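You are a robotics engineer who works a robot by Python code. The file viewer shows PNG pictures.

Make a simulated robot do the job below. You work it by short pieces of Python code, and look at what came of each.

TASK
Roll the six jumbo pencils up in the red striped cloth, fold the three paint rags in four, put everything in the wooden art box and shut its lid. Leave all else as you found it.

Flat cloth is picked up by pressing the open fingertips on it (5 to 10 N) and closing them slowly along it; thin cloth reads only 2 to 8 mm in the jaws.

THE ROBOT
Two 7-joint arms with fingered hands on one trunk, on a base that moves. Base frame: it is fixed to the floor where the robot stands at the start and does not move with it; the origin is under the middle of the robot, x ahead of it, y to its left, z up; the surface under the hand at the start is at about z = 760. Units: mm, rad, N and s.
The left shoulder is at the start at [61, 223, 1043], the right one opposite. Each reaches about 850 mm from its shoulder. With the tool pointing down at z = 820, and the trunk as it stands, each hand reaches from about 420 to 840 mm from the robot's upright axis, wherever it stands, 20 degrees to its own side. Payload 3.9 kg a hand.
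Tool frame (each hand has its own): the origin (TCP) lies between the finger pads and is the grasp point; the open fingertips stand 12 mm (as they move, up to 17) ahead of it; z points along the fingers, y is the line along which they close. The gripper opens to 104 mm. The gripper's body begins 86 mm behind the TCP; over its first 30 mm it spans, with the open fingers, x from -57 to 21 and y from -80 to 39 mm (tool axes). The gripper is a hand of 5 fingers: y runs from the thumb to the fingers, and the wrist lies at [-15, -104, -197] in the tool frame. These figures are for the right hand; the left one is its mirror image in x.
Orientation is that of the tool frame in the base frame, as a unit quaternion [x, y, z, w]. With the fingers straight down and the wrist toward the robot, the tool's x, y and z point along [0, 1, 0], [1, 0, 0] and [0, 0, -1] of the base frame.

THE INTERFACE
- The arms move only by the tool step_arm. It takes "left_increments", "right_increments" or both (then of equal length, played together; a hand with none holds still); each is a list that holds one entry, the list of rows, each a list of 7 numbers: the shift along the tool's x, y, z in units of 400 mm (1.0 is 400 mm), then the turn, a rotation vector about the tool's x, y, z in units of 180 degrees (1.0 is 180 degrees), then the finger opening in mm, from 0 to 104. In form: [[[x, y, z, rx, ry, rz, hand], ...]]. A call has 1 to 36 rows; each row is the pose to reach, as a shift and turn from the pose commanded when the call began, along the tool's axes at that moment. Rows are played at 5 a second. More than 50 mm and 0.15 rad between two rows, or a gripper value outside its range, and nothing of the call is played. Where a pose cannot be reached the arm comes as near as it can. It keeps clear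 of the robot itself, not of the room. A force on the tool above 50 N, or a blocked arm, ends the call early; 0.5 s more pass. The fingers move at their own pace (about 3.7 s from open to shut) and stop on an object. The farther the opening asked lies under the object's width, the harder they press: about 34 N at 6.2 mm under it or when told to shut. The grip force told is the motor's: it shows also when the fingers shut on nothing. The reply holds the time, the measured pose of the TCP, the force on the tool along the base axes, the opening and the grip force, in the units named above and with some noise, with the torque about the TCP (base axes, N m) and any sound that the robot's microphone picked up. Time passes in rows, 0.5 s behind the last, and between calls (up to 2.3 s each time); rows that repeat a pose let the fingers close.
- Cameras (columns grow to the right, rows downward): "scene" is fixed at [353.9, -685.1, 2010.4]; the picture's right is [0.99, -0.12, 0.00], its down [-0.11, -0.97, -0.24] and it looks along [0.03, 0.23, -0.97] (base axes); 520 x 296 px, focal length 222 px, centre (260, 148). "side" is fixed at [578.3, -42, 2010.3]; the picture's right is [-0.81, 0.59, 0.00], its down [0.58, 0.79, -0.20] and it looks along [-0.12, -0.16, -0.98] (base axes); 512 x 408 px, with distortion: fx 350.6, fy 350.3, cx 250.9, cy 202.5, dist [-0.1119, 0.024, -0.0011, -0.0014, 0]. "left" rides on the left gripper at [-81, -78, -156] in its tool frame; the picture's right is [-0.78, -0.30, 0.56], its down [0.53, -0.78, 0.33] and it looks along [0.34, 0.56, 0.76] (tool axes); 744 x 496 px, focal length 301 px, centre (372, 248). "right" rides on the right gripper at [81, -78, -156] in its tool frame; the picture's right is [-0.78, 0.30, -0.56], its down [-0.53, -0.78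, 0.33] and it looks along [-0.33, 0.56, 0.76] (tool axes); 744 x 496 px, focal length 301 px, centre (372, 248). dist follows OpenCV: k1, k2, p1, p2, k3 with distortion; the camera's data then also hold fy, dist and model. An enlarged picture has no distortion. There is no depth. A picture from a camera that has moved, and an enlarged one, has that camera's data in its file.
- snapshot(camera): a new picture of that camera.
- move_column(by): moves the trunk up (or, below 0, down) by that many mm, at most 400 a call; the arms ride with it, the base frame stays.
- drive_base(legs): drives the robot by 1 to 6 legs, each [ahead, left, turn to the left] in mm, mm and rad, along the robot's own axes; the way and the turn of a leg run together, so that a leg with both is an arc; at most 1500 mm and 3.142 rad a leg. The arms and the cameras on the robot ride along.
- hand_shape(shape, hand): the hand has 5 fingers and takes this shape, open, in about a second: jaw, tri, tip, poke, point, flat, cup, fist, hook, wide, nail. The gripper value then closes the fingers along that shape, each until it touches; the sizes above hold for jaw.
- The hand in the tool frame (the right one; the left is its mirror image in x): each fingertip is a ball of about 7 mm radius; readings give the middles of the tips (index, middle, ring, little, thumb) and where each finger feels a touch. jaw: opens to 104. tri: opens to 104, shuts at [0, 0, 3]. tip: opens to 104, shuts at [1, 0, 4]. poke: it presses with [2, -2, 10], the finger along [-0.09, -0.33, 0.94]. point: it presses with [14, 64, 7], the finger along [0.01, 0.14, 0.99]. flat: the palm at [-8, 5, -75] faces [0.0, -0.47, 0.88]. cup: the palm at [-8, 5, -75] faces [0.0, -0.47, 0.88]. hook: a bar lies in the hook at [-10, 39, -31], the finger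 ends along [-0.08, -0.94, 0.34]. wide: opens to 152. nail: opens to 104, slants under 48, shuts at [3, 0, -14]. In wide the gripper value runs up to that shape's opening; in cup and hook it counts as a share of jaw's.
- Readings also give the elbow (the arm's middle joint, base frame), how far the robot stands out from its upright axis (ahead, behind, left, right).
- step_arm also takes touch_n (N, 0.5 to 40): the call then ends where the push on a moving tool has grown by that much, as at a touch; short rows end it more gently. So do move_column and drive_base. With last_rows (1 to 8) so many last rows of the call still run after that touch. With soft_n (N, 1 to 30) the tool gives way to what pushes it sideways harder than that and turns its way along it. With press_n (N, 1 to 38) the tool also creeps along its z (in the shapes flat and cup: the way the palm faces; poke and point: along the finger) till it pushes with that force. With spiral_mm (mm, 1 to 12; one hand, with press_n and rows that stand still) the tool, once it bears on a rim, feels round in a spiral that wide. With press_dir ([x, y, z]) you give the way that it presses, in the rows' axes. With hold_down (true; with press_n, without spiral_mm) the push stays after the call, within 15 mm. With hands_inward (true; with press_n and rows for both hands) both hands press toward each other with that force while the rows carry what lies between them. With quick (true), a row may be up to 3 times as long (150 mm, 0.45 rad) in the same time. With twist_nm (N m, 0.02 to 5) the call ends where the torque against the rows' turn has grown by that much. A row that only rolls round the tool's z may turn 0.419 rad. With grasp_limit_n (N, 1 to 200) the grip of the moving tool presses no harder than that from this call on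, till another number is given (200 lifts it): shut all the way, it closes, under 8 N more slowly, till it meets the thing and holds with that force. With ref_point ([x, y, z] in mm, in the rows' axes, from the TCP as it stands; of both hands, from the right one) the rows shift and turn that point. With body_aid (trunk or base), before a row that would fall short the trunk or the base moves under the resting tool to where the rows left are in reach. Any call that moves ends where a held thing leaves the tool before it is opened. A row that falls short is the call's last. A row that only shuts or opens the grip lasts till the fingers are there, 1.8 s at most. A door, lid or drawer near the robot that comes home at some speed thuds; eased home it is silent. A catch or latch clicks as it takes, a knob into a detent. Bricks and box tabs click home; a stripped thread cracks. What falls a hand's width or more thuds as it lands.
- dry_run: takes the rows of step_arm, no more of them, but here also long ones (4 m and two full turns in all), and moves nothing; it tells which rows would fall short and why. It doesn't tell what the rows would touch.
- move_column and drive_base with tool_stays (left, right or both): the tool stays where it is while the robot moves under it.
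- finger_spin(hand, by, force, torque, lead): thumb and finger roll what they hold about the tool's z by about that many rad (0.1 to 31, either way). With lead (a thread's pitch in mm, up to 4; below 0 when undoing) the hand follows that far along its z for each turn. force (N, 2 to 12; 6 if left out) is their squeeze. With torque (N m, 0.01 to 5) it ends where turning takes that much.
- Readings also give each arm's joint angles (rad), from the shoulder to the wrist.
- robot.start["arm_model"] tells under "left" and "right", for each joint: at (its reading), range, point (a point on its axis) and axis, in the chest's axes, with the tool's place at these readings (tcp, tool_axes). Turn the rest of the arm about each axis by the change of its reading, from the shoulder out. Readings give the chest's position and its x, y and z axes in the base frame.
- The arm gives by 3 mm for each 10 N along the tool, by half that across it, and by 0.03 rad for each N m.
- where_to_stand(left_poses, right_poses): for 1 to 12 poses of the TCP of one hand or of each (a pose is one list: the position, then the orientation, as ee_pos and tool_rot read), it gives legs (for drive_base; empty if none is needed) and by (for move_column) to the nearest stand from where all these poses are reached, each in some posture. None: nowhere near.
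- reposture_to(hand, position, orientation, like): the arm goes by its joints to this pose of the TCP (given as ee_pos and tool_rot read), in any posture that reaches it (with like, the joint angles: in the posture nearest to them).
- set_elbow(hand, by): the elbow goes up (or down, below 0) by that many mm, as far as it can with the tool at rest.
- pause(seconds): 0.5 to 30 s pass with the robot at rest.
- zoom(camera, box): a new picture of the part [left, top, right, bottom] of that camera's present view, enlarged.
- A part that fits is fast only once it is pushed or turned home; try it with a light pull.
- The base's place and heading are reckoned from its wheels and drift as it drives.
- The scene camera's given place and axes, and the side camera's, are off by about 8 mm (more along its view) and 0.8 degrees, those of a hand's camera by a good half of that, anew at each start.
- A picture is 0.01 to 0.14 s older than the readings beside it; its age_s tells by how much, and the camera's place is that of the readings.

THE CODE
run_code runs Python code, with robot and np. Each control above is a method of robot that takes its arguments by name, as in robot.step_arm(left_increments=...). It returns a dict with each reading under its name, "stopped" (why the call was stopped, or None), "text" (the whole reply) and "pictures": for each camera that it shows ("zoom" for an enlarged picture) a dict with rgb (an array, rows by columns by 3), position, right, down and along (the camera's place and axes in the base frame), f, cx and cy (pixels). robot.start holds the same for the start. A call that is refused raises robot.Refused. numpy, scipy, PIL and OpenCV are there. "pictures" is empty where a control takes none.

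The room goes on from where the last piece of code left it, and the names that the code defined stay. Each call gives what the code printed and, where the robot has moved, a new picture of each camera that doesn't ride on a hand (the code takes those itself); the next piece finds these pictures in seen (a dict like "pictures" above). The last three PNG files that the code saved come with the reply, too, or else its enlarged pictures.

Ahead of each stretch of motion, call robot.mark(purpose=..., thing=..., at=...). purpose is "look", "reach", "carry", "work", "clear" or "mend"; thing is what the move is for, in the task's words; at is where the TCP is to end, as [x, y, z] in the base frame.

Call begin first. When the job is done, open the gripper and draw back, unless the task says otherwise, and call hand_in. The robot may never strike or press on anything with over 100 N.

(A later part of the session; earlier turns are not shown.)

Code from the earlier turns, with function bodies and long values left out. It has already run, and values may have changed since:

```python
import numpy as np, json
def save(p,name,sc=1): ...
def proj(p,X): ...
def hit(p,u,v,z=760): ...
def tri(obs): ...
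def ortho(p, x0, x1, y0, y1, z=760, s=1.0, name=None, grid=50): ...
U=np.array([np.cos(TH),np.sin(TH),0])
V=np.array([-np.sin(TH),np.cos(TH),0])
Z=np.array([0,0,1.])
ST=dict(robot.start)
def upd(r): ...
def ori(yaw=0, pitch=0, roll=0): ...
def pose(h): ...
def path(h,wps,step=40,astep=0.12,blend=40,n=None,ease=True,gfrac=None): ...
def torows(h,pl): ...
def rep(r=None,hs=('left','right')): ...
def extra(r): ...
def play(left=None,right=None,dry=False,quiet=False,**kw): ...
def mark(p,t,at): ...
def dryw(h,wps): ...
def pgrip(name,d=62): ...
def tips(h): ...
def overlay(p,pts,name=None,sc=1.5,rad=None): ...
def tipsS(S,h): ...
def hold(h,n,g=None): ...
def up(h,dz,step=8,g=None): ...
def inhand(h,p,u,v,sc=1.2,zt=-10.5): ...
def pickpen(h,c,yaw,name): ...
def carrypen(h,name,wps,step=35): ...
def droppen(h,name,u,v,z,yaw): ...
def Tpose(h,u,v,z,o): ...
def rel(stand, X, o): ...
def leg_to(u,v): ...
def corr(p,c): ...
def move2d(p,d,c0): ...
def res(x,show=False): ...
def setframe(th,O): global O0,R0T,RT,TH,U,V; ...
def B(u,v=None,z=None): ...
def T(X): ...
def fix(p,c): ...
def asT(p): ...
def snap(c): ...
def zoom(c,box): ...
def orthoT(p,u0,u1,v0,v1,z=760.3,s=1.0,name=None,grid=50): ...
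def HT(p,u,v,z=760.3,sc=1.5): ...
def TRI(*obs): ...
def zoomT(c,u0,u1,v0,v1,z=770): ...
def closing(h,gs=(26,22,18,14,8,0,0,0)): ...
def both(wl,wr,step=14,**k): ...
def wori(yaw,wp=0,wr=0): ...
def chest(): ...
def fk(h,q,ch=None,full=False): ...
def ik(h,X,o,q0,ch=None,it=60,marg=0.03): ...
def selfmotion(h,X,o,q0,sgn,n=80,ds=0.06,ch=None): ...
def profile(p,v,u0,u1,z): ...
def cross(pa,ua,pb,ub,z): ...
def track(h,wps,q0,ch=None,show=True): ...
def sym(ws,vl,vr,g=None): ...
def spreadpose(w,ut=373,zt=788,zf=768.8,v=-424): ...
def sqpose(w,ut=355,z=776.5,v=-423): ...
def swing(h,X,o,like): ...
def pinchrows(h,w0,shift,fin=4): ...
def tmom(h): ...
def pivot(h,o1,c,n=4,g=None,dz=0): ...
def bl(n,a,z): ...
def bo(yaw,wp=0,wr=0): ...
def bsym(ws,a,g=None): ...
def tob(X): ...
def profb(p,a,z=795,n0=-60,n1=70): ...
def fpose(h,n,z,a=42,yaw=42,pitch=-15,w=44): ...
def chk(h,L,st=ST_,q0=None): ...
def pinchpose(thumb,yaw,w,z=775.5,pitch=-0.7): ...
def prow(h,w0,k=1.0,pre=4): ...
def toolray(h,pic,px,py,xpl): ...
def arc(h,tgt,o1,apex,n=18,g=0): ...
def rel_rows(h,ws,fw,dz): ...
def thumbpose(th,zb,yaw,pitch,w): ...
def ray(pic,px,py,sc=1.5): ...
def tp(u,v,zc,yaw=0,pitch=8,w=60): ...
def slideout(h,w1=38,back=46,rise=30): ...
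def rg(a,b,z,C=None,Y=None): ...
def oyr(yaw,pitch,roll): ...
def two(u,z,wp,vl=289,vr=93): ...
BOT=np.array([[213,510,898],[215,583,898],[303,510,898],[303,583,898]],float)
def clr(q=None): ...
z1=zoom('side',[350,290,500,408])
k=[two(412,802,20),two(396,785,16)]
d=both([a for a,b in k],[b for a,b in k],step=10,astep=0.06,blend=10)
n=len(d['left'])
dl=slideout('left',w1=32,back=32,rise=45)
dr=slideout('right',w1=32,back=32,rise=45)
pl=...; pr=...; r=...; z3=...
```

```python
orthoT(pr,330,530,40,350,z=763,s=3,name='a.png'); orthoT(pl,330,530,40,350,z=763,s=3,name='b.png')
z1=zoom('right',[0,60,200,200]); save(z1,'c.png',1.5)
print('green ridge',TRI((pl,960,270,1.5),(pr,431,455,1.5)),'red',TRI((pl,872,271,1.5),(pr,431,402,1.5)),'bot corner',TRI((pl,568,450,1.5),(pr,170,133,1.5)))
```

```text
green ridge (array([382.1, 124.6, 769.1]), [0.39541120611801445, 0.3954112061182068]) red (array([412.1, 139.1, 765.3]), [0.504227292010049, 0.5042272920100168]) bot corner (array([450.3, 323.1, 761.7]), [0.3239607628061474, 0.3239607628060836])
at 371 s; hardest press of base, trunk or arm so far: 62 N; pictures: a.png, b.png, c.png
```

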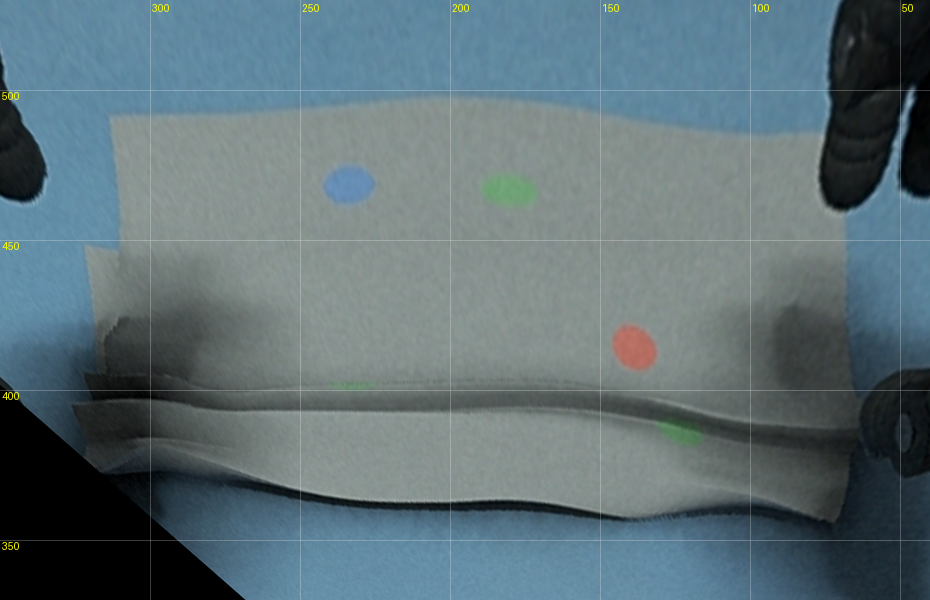

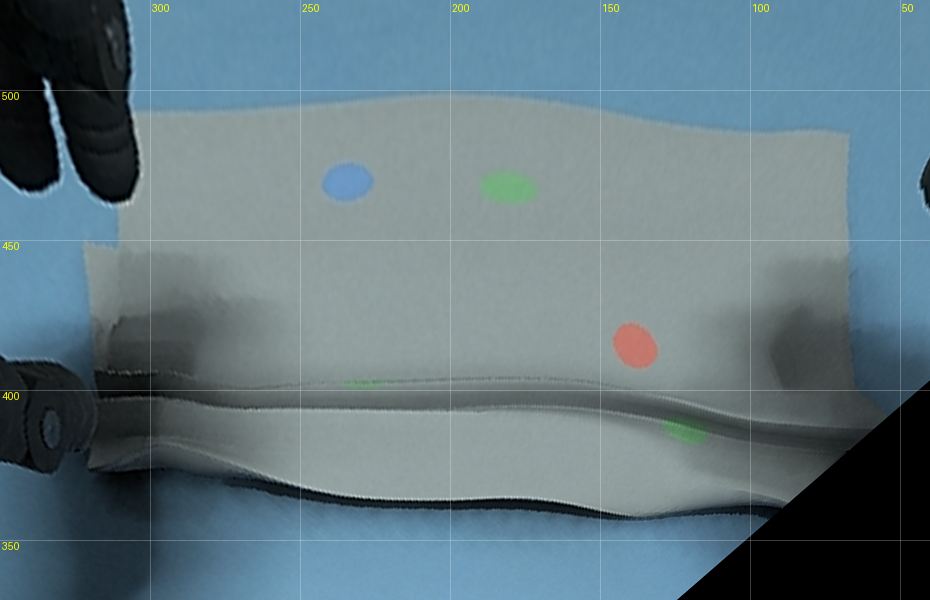

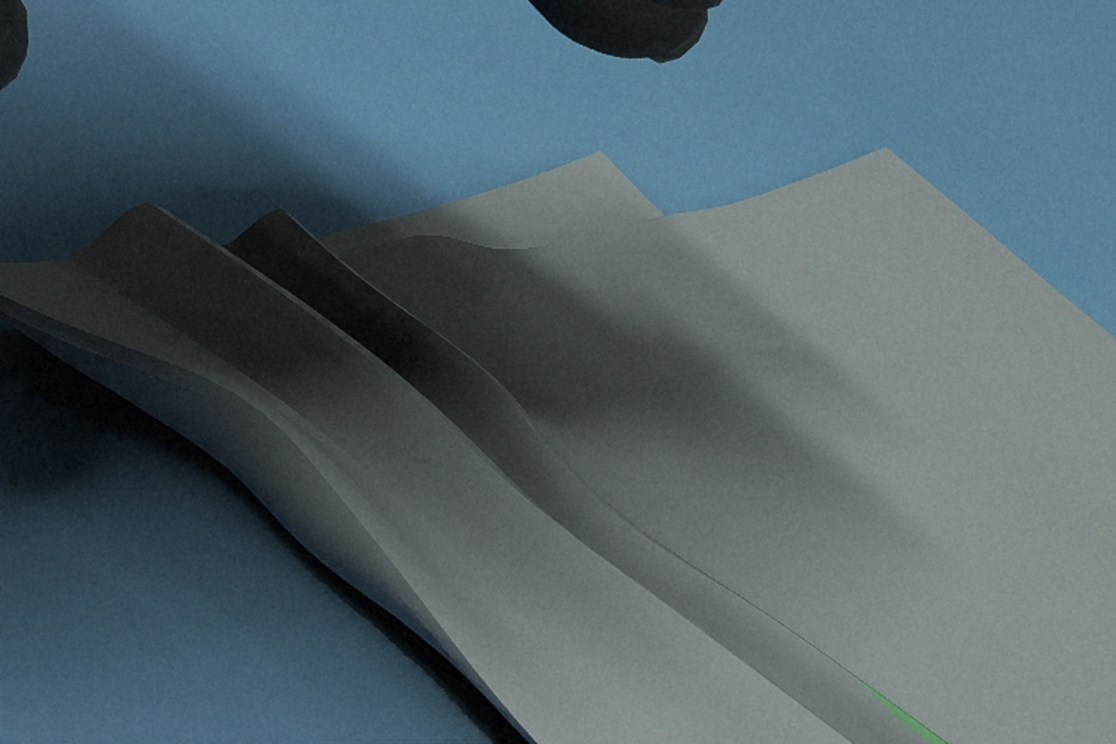

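```python
W3=28
PL,OL=pinchpose((375,274),-20,W3,z=775.3); PR,OR=pinchpose((368,100),20,W3,z=775.3)
mark('mend','grey paint rag',PR)
d=both([(PL+Z*20,OL,W3),(PL,OL,W3)],[(PR+Z*20,OR,W3),(PR,OR,W3)],step=12,astep=0.08,blend=10)
r=play(**d,dry=True)
if 'every row' in r['text']:
    r=play(**d,quiet=True); print(clr())
    r=play(left=prow('left',W3,-1,0),right=prow('right',W3,-1,0),grasp_limit_n=15); print(clr())
    pl=snap('left'); pr=snap('right'); save(pl,'l.png',1.5); save(pr,'r.png',1.5)
    orthoT(pr,330,530,40,350,z=763,s=3,name='a.png')
```

```text
DRY every row is in reach
left fingertips at the last pose, as now bent (base frame): [[448.0, 196.0, 770.0], [456.0, 211.0, 770.0], [438.0, 239.0, 830.0], [443.0, 250.0, 837.0], [411.0, 226.0, 772.0]]
right fingertips at the last pose, as now bent (base frame): [[423.0, 73.0, 771.0], [426.0, 55.0, 771.0], [401.0, 33.0, 831.0], [401.0, 22.0, 838.0], [379.0, 53.0, 773.0]]
94
  | left joints allow a turn about the tool's z of: [0.524, -2.269] / right joints allow a turn about the tool's z of: [2.269, -3.491] / hardest press of base, trunk or arm so far: 62 N / stops so far: 1
left T [387.4 269.8 775.2] F [ 0.  -0.2  0.4] w 6.1 gf 15.0 q [1.89, 0.7, -1.97, 1.97, 0.93, -0.92, 1.2]
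right T [379.6 104.1 775.6] F [ 0.4 -0.6  1.2] w 0.0 gf 15.5 q [1.31, 0.6, -1.26, 1.96, 0.74, -1.36, 0.94]
91
at 375 s; hardest press of base, trunk or arm so far: 62 N; pictures: scene, side, l.png, r.png, a.png
```

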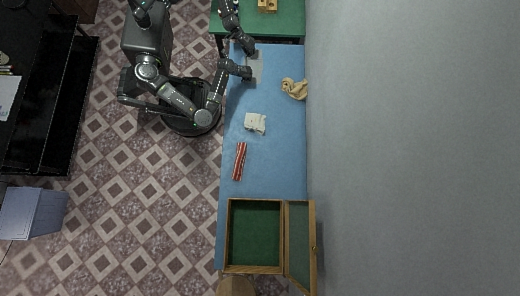

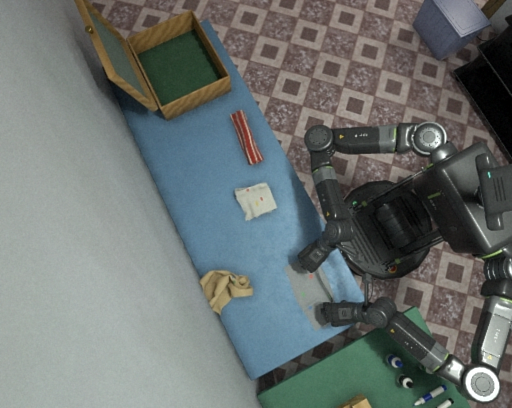

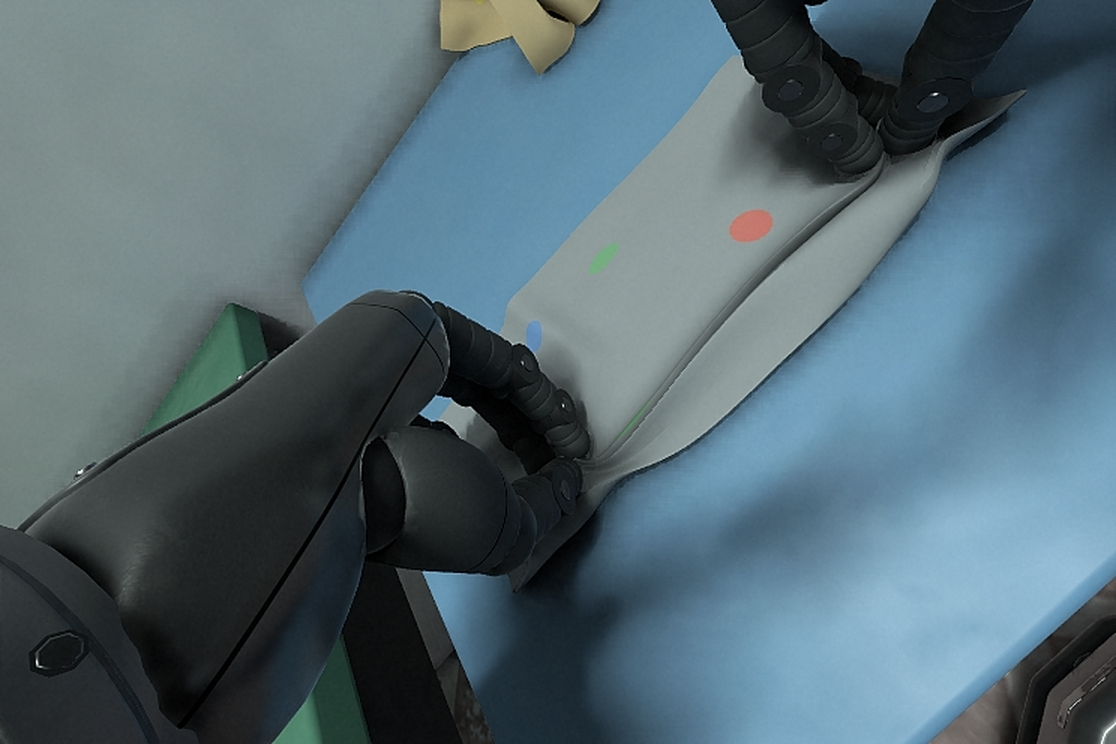

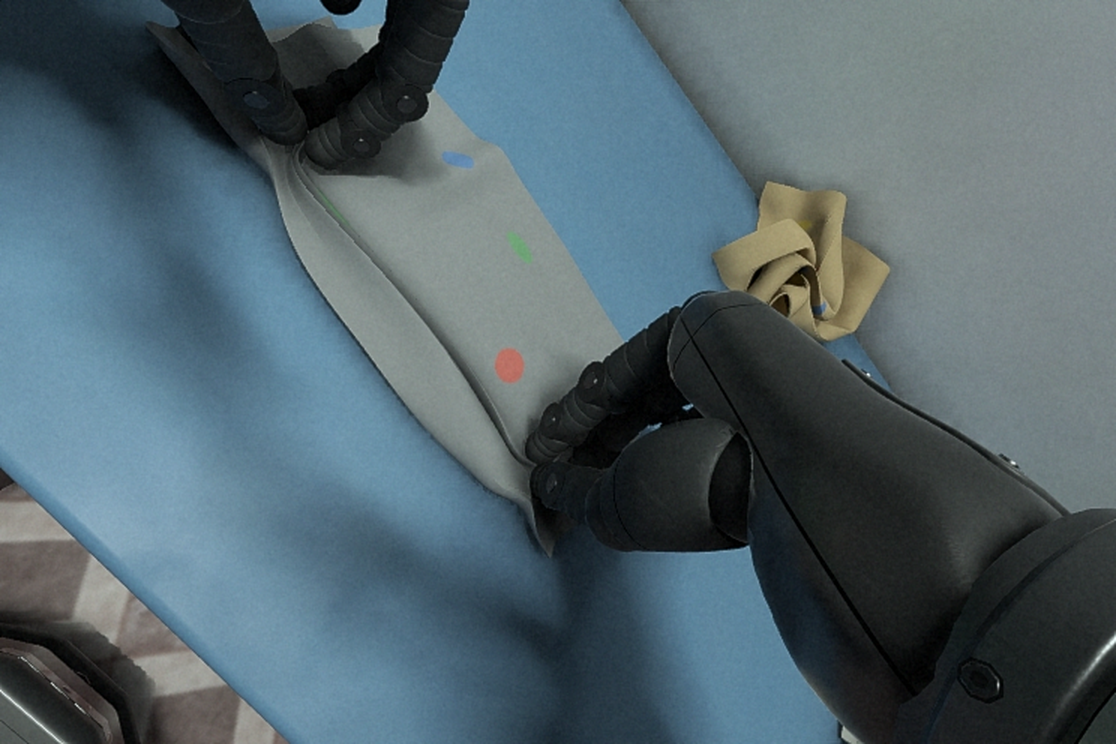

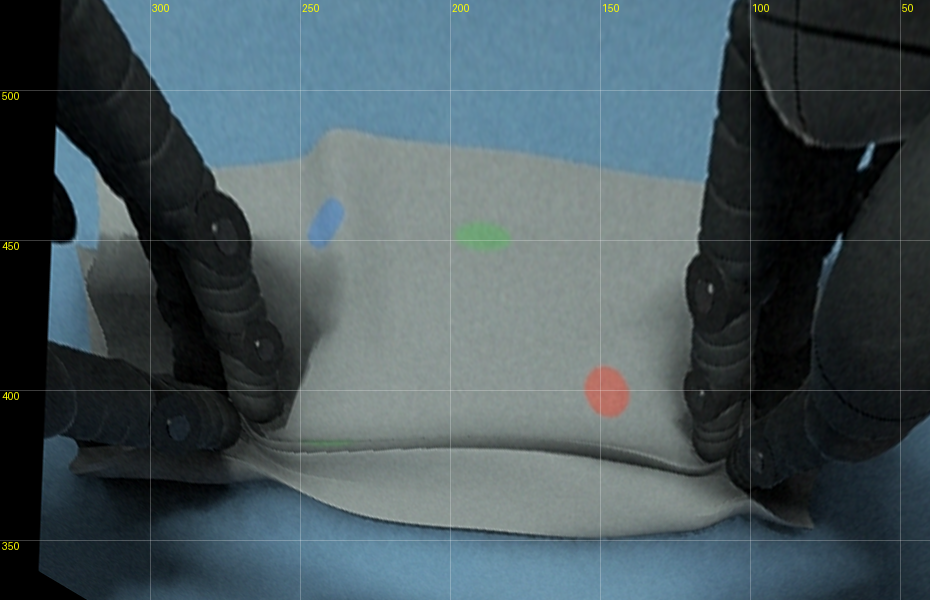

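```python
pL,oL=pose('left'); pR,oR=pose('right')
f=lambda p:[(p+Z*14-U*3,None,0),(p+Z*20-U*14,None,0),(p+Z*12-U*24,None,0)]
d=both(f(pL),f(pR),step=6,blend=6)
mark('mend','grey paint rag',d['right'][-1][0])
r=play(**d); print(clr())
pl=snap('left'); pr=snap('right'); save(pl,'l.png',1.5); save(pr,'r.png',1.5)
orthoT(pr,320,520,40,350,z=763,s=3,name='a.png')
```

```text
| left joints allow a turn about the tool's z of: [0.524, -2.094] / right joints allow a turn about the tool's z of: [2.094, -3.665] / hardest press of base, trunk or arm so far: 62 N / stops so far: 1
left T [362.6 269.8 786.6] F [ 0.4 -0.1 -0.1] w 4.8 gf 15.2 q [1.92, 0.72, -1.97, 2.07, 0.92, -0.97, 1.26]
right T [356.  104.  787.8] F [ 0.2 -0.4  0. ] w 0.0 gf 15.2 q [1.31, 0.62, -1.25, 2.06, 0.74, -1.42, 0.98]
97
at 378 s; hardest press of base, trunk or arm so far: 62 N; pictures: scene, side, l.png, r.png, a.png
```

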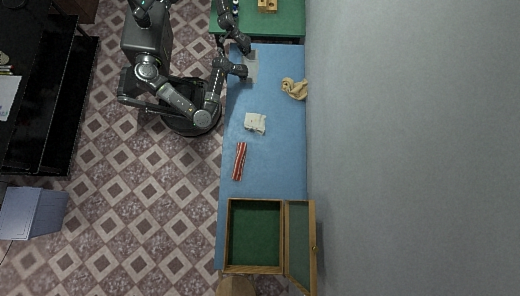

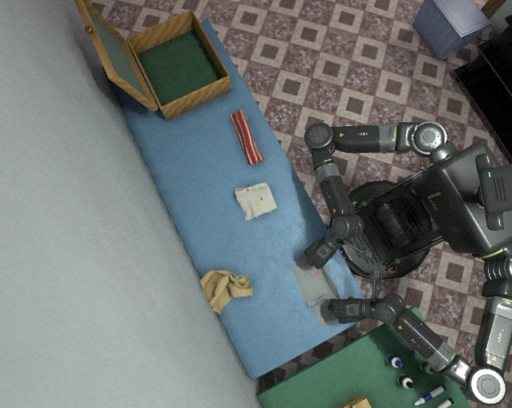

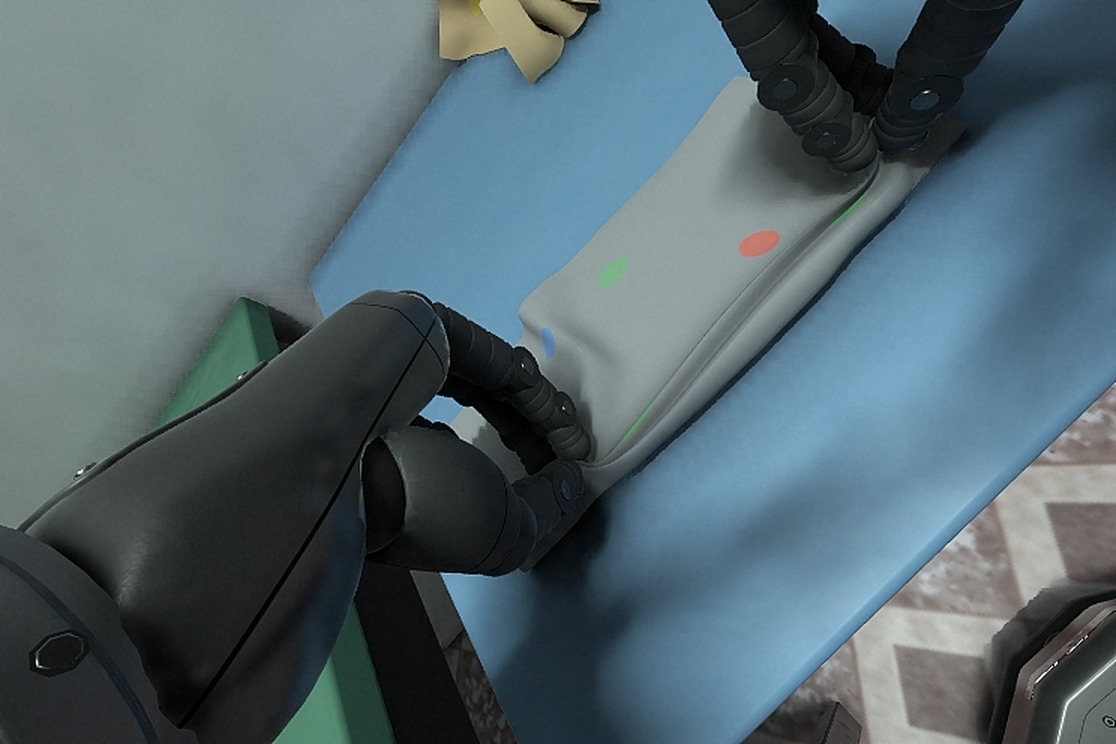

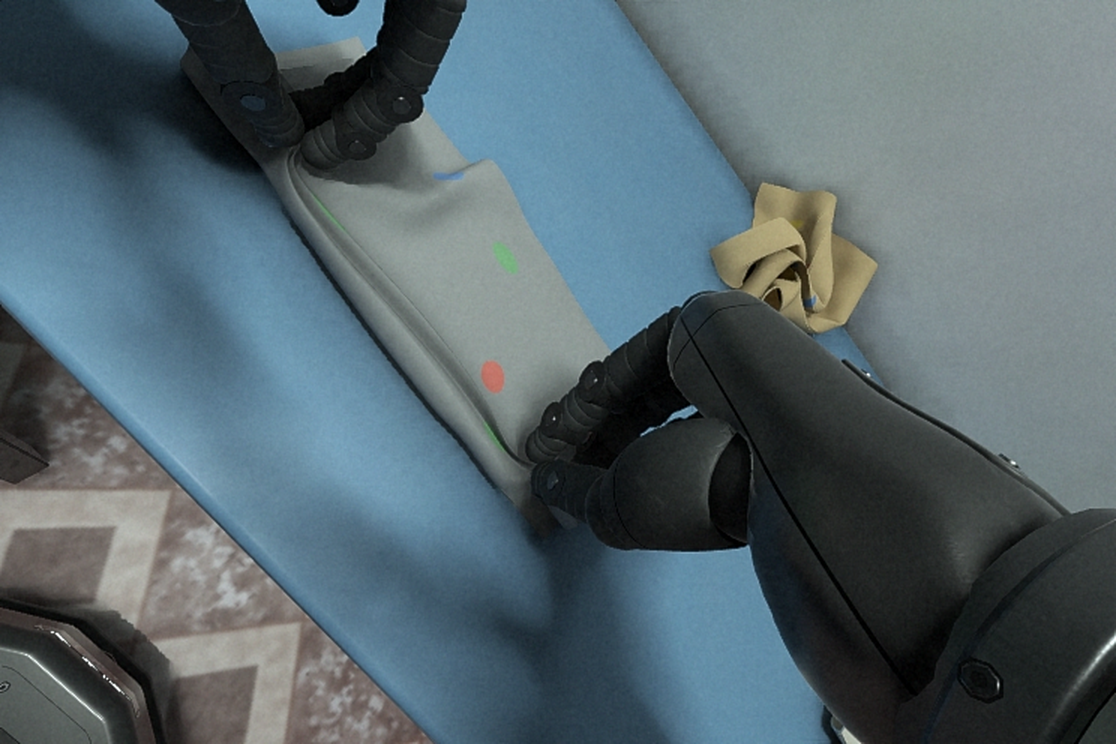

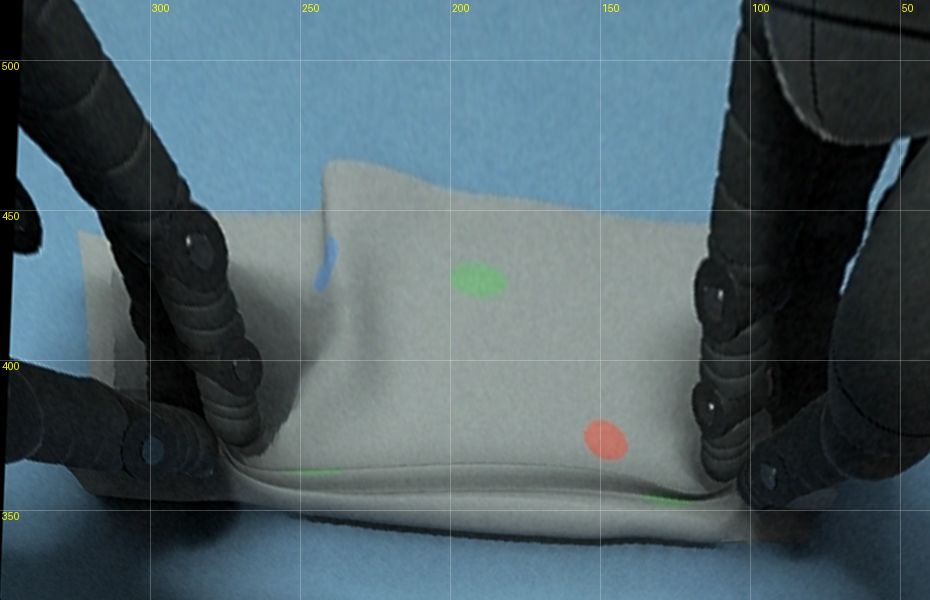

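```python
pL,oL=pose('left'); pR,oR=pose('right')
mark('work','grey paint rag',pR-Z*8)
d=both([(pL+V*7-U*3-Z*7,ori(-9,4),0)],[(pR-V*1-U*3-Z*8,ori(18,4),0)],step=3,astep=0.05,ease=False)
r=play(**d,quiet=True)
dl=slideout('left',w1=28,back=14,rise=30)[:9]; dr=slideout('right',w1=28,back=14,rise=30)[:9]
mark('clear','grey paint rag',dr[-1][0])
r=play(left=dl,right=dr,quiet=True)
W2=48; P2=B(395,195,777); O2=ori(87.5,-0.7)
pL,oL=pose('left'); pR,oR=pose('right')
mark('reach','grey paint rag',P2)
d=both([(pL+Z*45+V*20,ori(-20),36),(B(385,335,880),wori(-45),44)],[(pR+Z*28,ori(32),36),(P2+Z*45-V*15,ori(80),W2),(P2+Z*28,O2,W2)],step=20,astep=0.12,blend=20)
r=play(**d,dry=True)
if 'every row' in r['text']:
    r=play(**d); print(clr())
    pl=snap('left'); pr=snap('right'); save(pl,'l.png',1.5)
    orthoT(pr,310,510,40,350,z=763,s=3,name='a.png'); orthoT(pl,310,510,40,350,z=763,s=3,name='b.png')
```

```text
DRY every row is in reach
left fingertips at the last pose, as now bent (base frame): [[434.0, 263.0, 876.0], [449.0, 274.0, 876.0], [445.0, 305.0, 935.0], [453.0, 313.0, 942.0], [416.0, 303.0, 877.0]]
right fingertips at the last pose, as now bent (base frame): [[414.0, 166.0, 800.0], [430.0, 163.0, 800.0], [442.0, 133.0, 860.0], [453.0, 130.0, 867.0], [414.0, 122.0, 802.0]]
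  | left joints allow a turn about the tool's z of: [2.967, -3.142] / right joints allow a turn about the tool's z of: [2.793, -1.396] / hardest press of base, trunk or arm so far: 62 N / stops so far: 1
left T [385.2 335.8 880. ] F [-0.1  0.  -0.2] w 42.2 gf 0.1 q [2.11, 0.95, -1.91, 1.91, 1.65, -0.82, 0.16]
right T [395.8 194.6 805.1] F [ 0.3 -0.5  0. ] w 46.8 gf 0.1 q [1.44, 0.35, -1.22, 1.43, 1.56, -1.21, -0.54]
130
at 386 s; hardest press of base, trunk or arm so far: 62 N; pictures: scene, side, l.png, a.png, b.png
```

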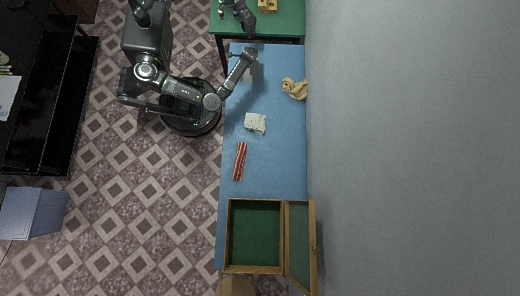

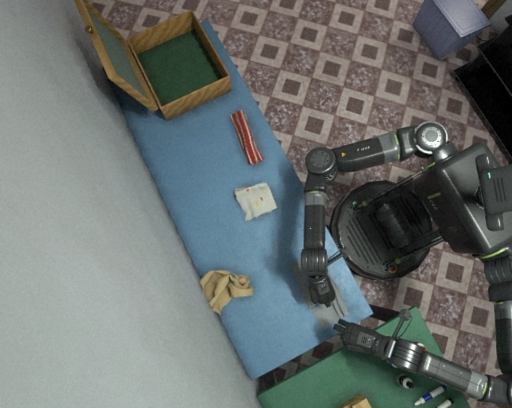

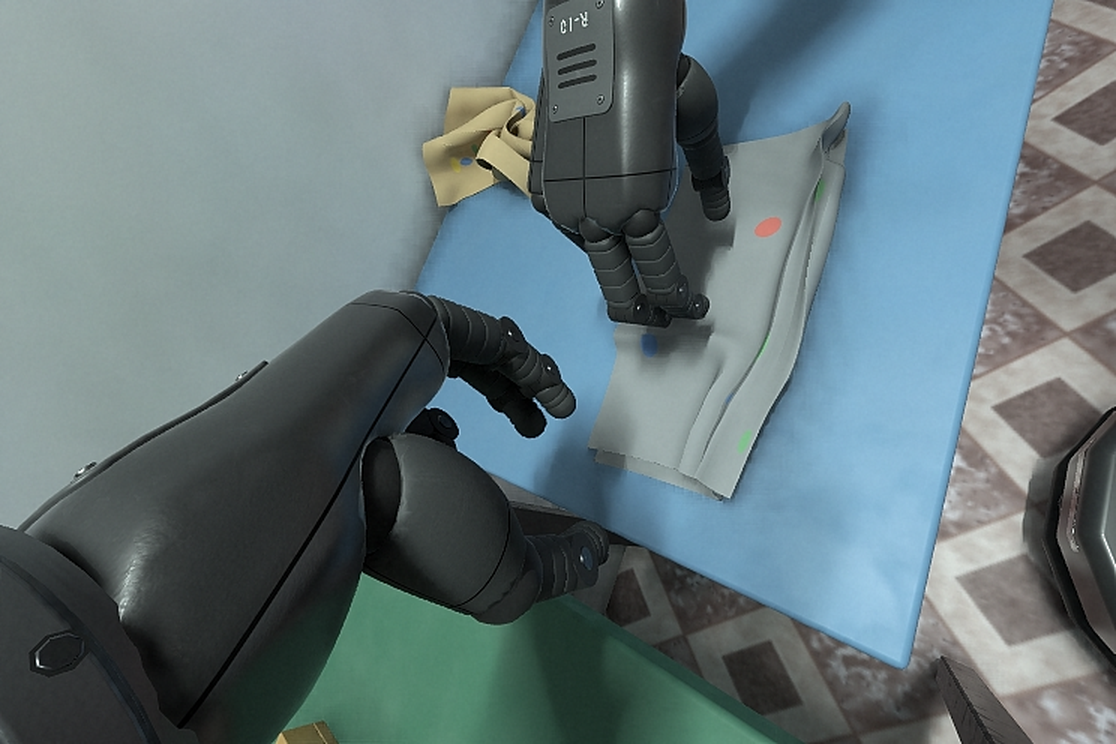

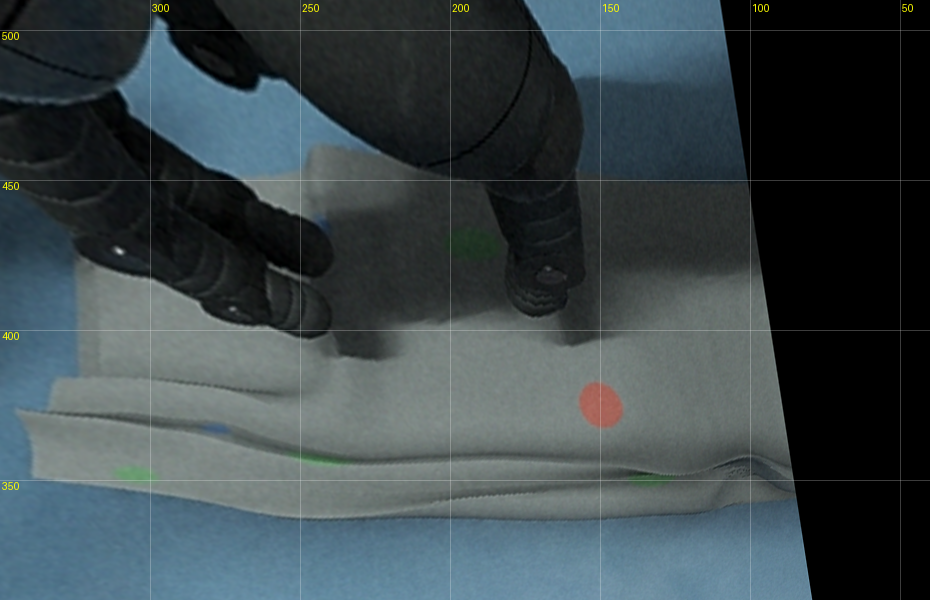

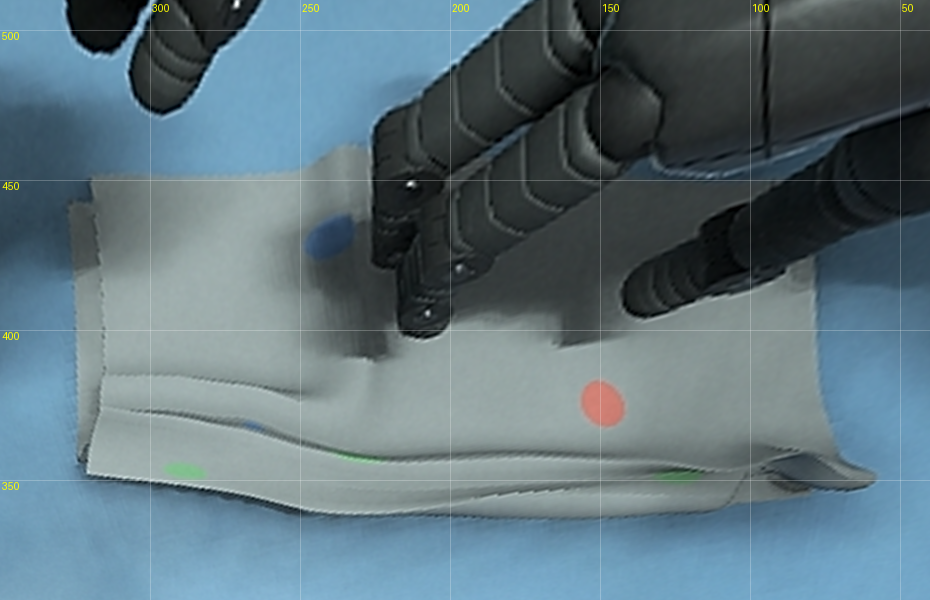

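```python
P2=B(395,201,777); O2=ori(88.5,-0.7)
mark('work','grey paint rag',P2)
r=play(right=path('right',[(P2,O2,W2)],step=10),quiet=True)
r=play(right=prow('right',W2,-1,5),press_n=7,grasp_limit_n=15)
print(ST['right_fingertips'])
pl=snap('left'); pr=snap('right'); save(pr,'r.png',1.5)
z2=zoom('left',[370,50,600,350]); save(z2,'a.png',1.5); orthoT(pl,310,510,40,350,z=763,s=3,name='b.png')
```

```text
| right joints allow a turn about the tool's z of: [2.793, -1.571] / hardest press of base, trunk or arm so far: 62 N / stops so far: 1
right T [394.8 179.9 771.3] F [1.9 0.6 7.9] w 9.7 gf 15.5 q [1.38, 0.38, -1.22, 1.42, 1.56, -1.18, -0.63]
[[9.4, 11.6, 3.0], [-9.2, 10.5, 1.4], [-24.8, -5.4, -65.5], [-35.9, -4.9, -70.4], [1.6, -0.6, -2.0]]
at 391 s; hardest press of base, trunk or arm so far: 62 N; pictures: scene, side, r.png, a.png, b.png
```

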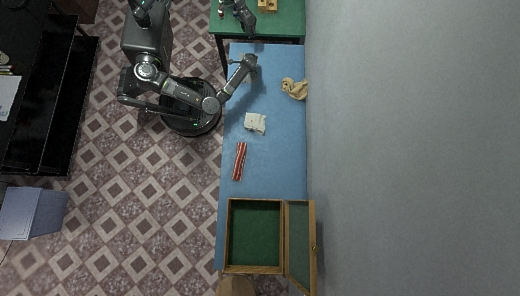

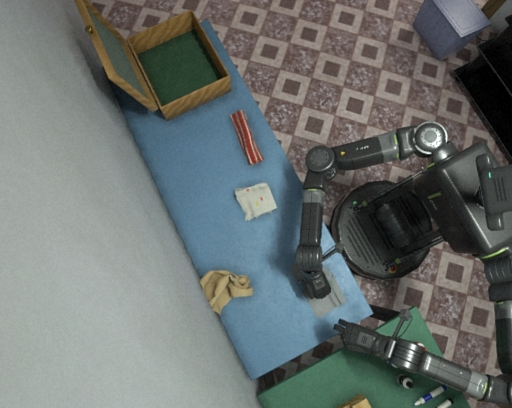

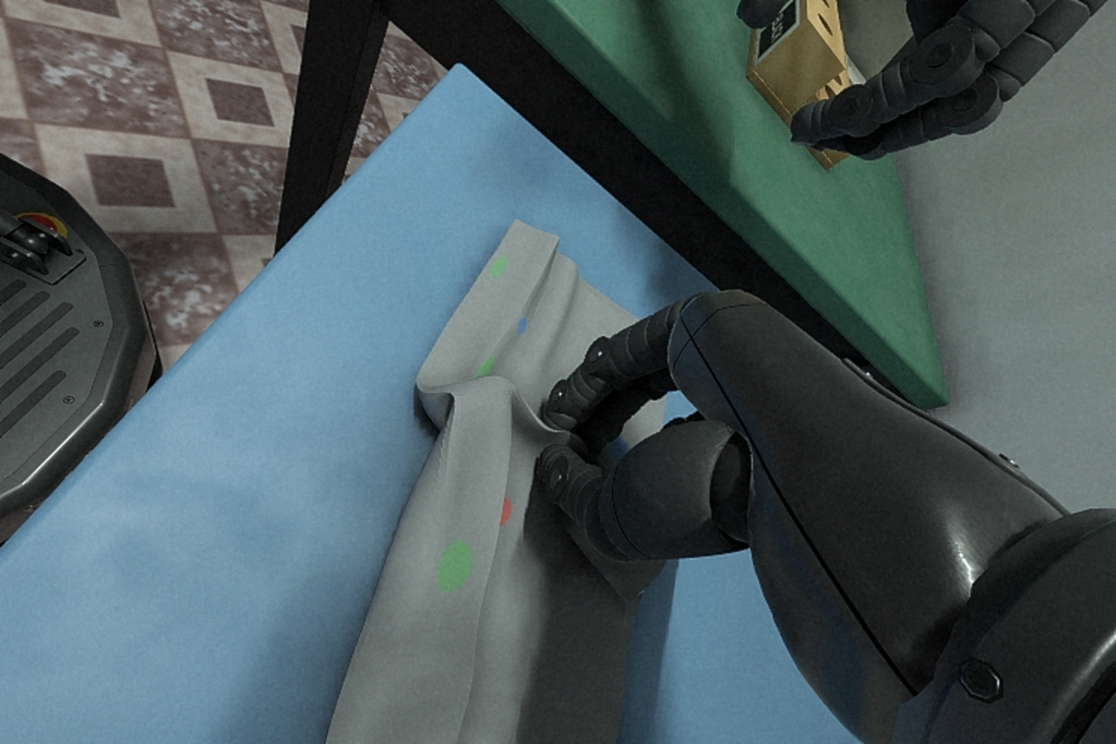

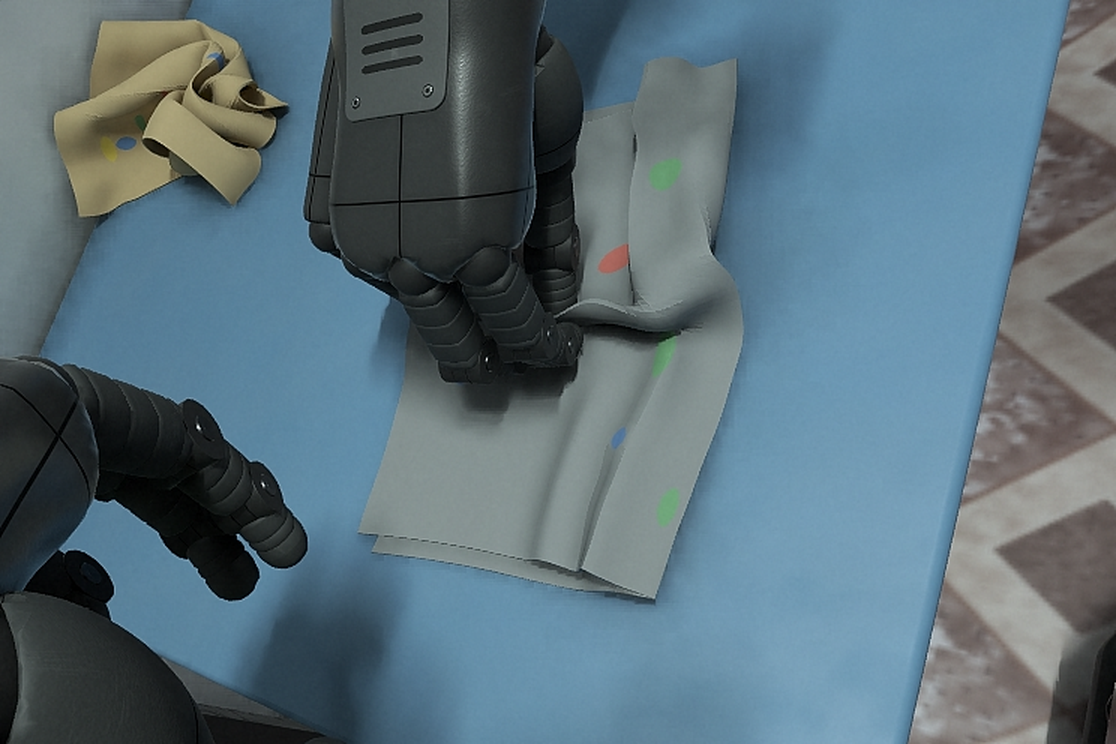

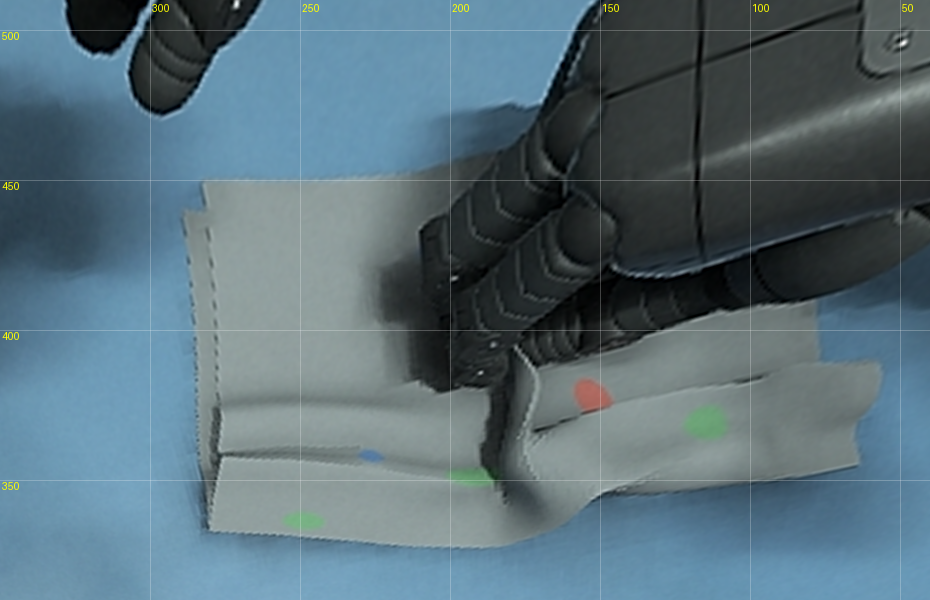

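```python
p,o=pose('right')
tg=B(395,130,898)
mark('work','grey paint rag',tg)
rows=path('right',[(p+Z*35,None,0),(p+Z*100-V*8,ori(88,6),0),(tg,ori(88,12),0)],step=12,astep=0.06,blend=25)
r=play(right=rows,dry=True)
if 'every row' in r['text']:
    r=play(right=rows)
    z1=zoom('right',[180,220,500,490]); save(z1,'a.png',1.5)
    z2=zoom('left',[380,0,660,200]); save(z2,'b.png',1.5)
    z3=zoomT('side',300,500,20,240,z=830); save(z3,'c.png',1.5)
```

```text
DRY every row is in reach
right fingertips at the last pose, as now bent (base frame): [[402.0, 93.0, 893.0], [419.0, 88.0, 893.0], [430.0, 57.0, 956.0], [442.0, 54.0, 961.0], [407.0, 79.0, 894.0]]
  | right joints allow a turn about the tool's z of: [4.014, -2.269] / hardest press of base, trunk or arm so far: 62 N / stops so far: 1
right T [395.3 128.4 893.7] F [ 0.2 -0.7  0. ] w 8.8 gf 14.9 q [1.44, 0.55, -1.0, 1.53, 1.79, -1.27, -0.67]
at 395 s; hardest press of base, trunk or arm so far: 62 N; pictures: scene, side, a.png, b.png, c.png
```

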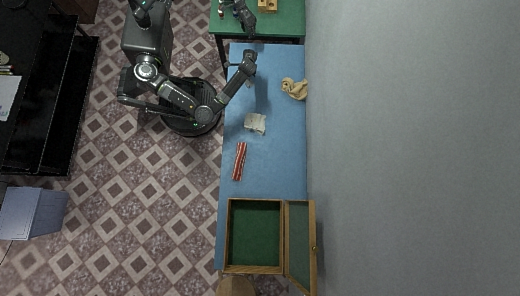

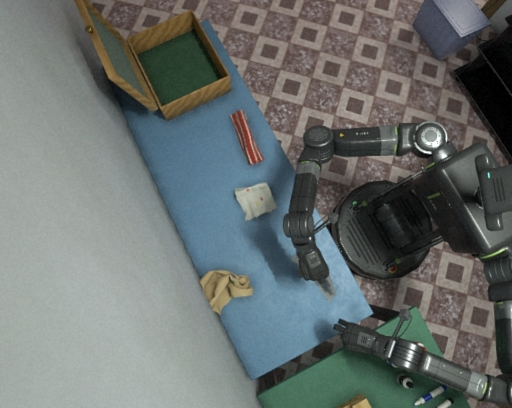

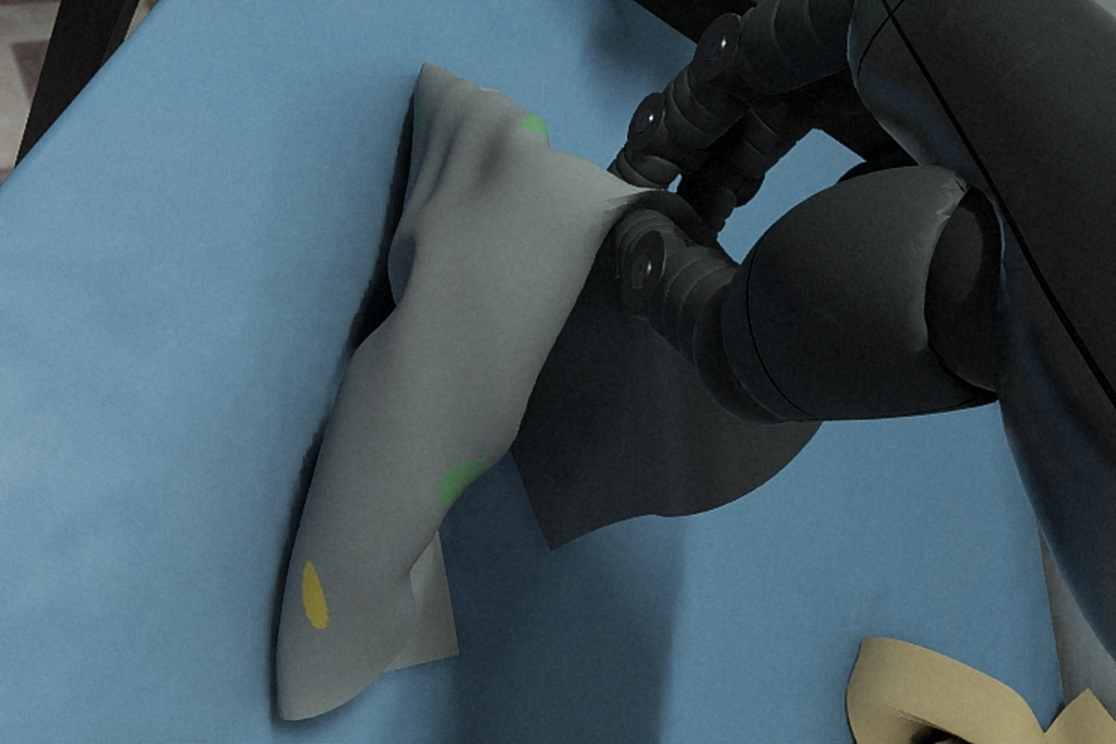

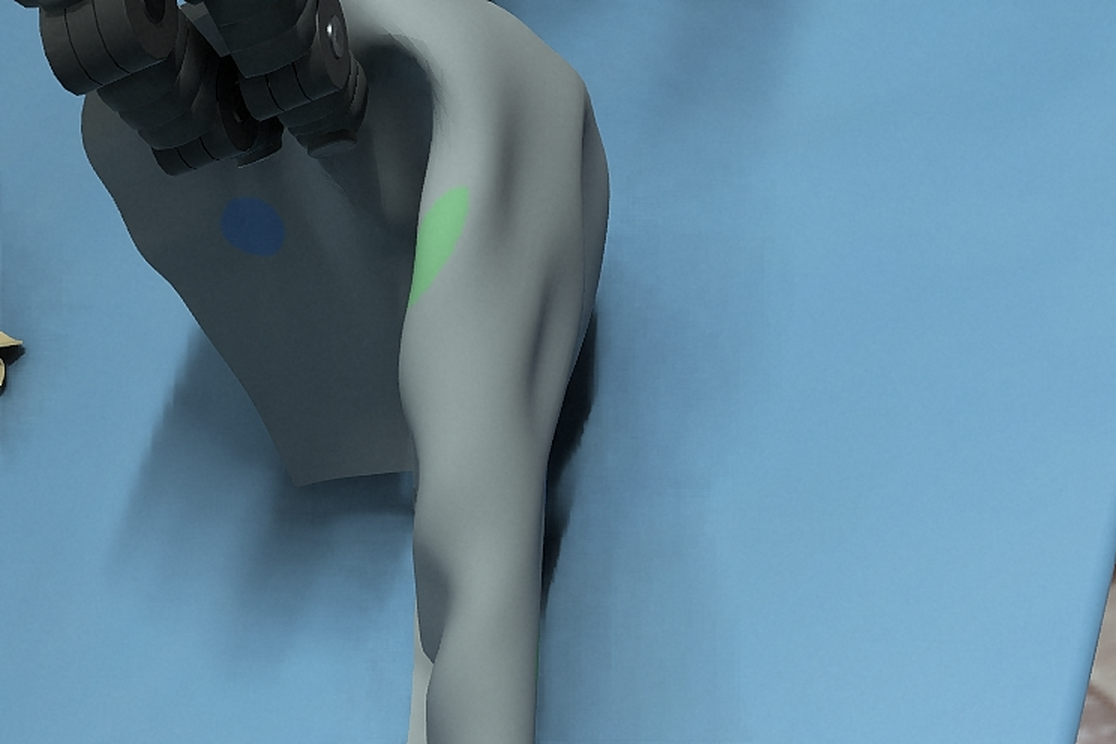

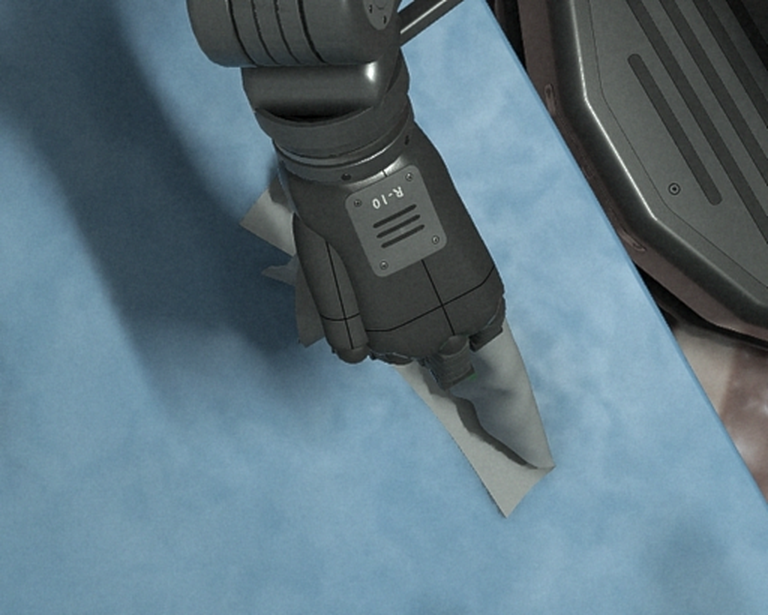

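```python
pl=snap('left'); pr=snap('right'); save(pl,'l.png',1.5); save(pr,'r.png',1.5)
z4=zoomT('scene',280,520,0,300,z=800); save(z4,'c.png',1.5)
```

```text
at 395 s; hardest press of base, trunk or arm so far: 62 N; pictures: l.png, r.png, c.png
```

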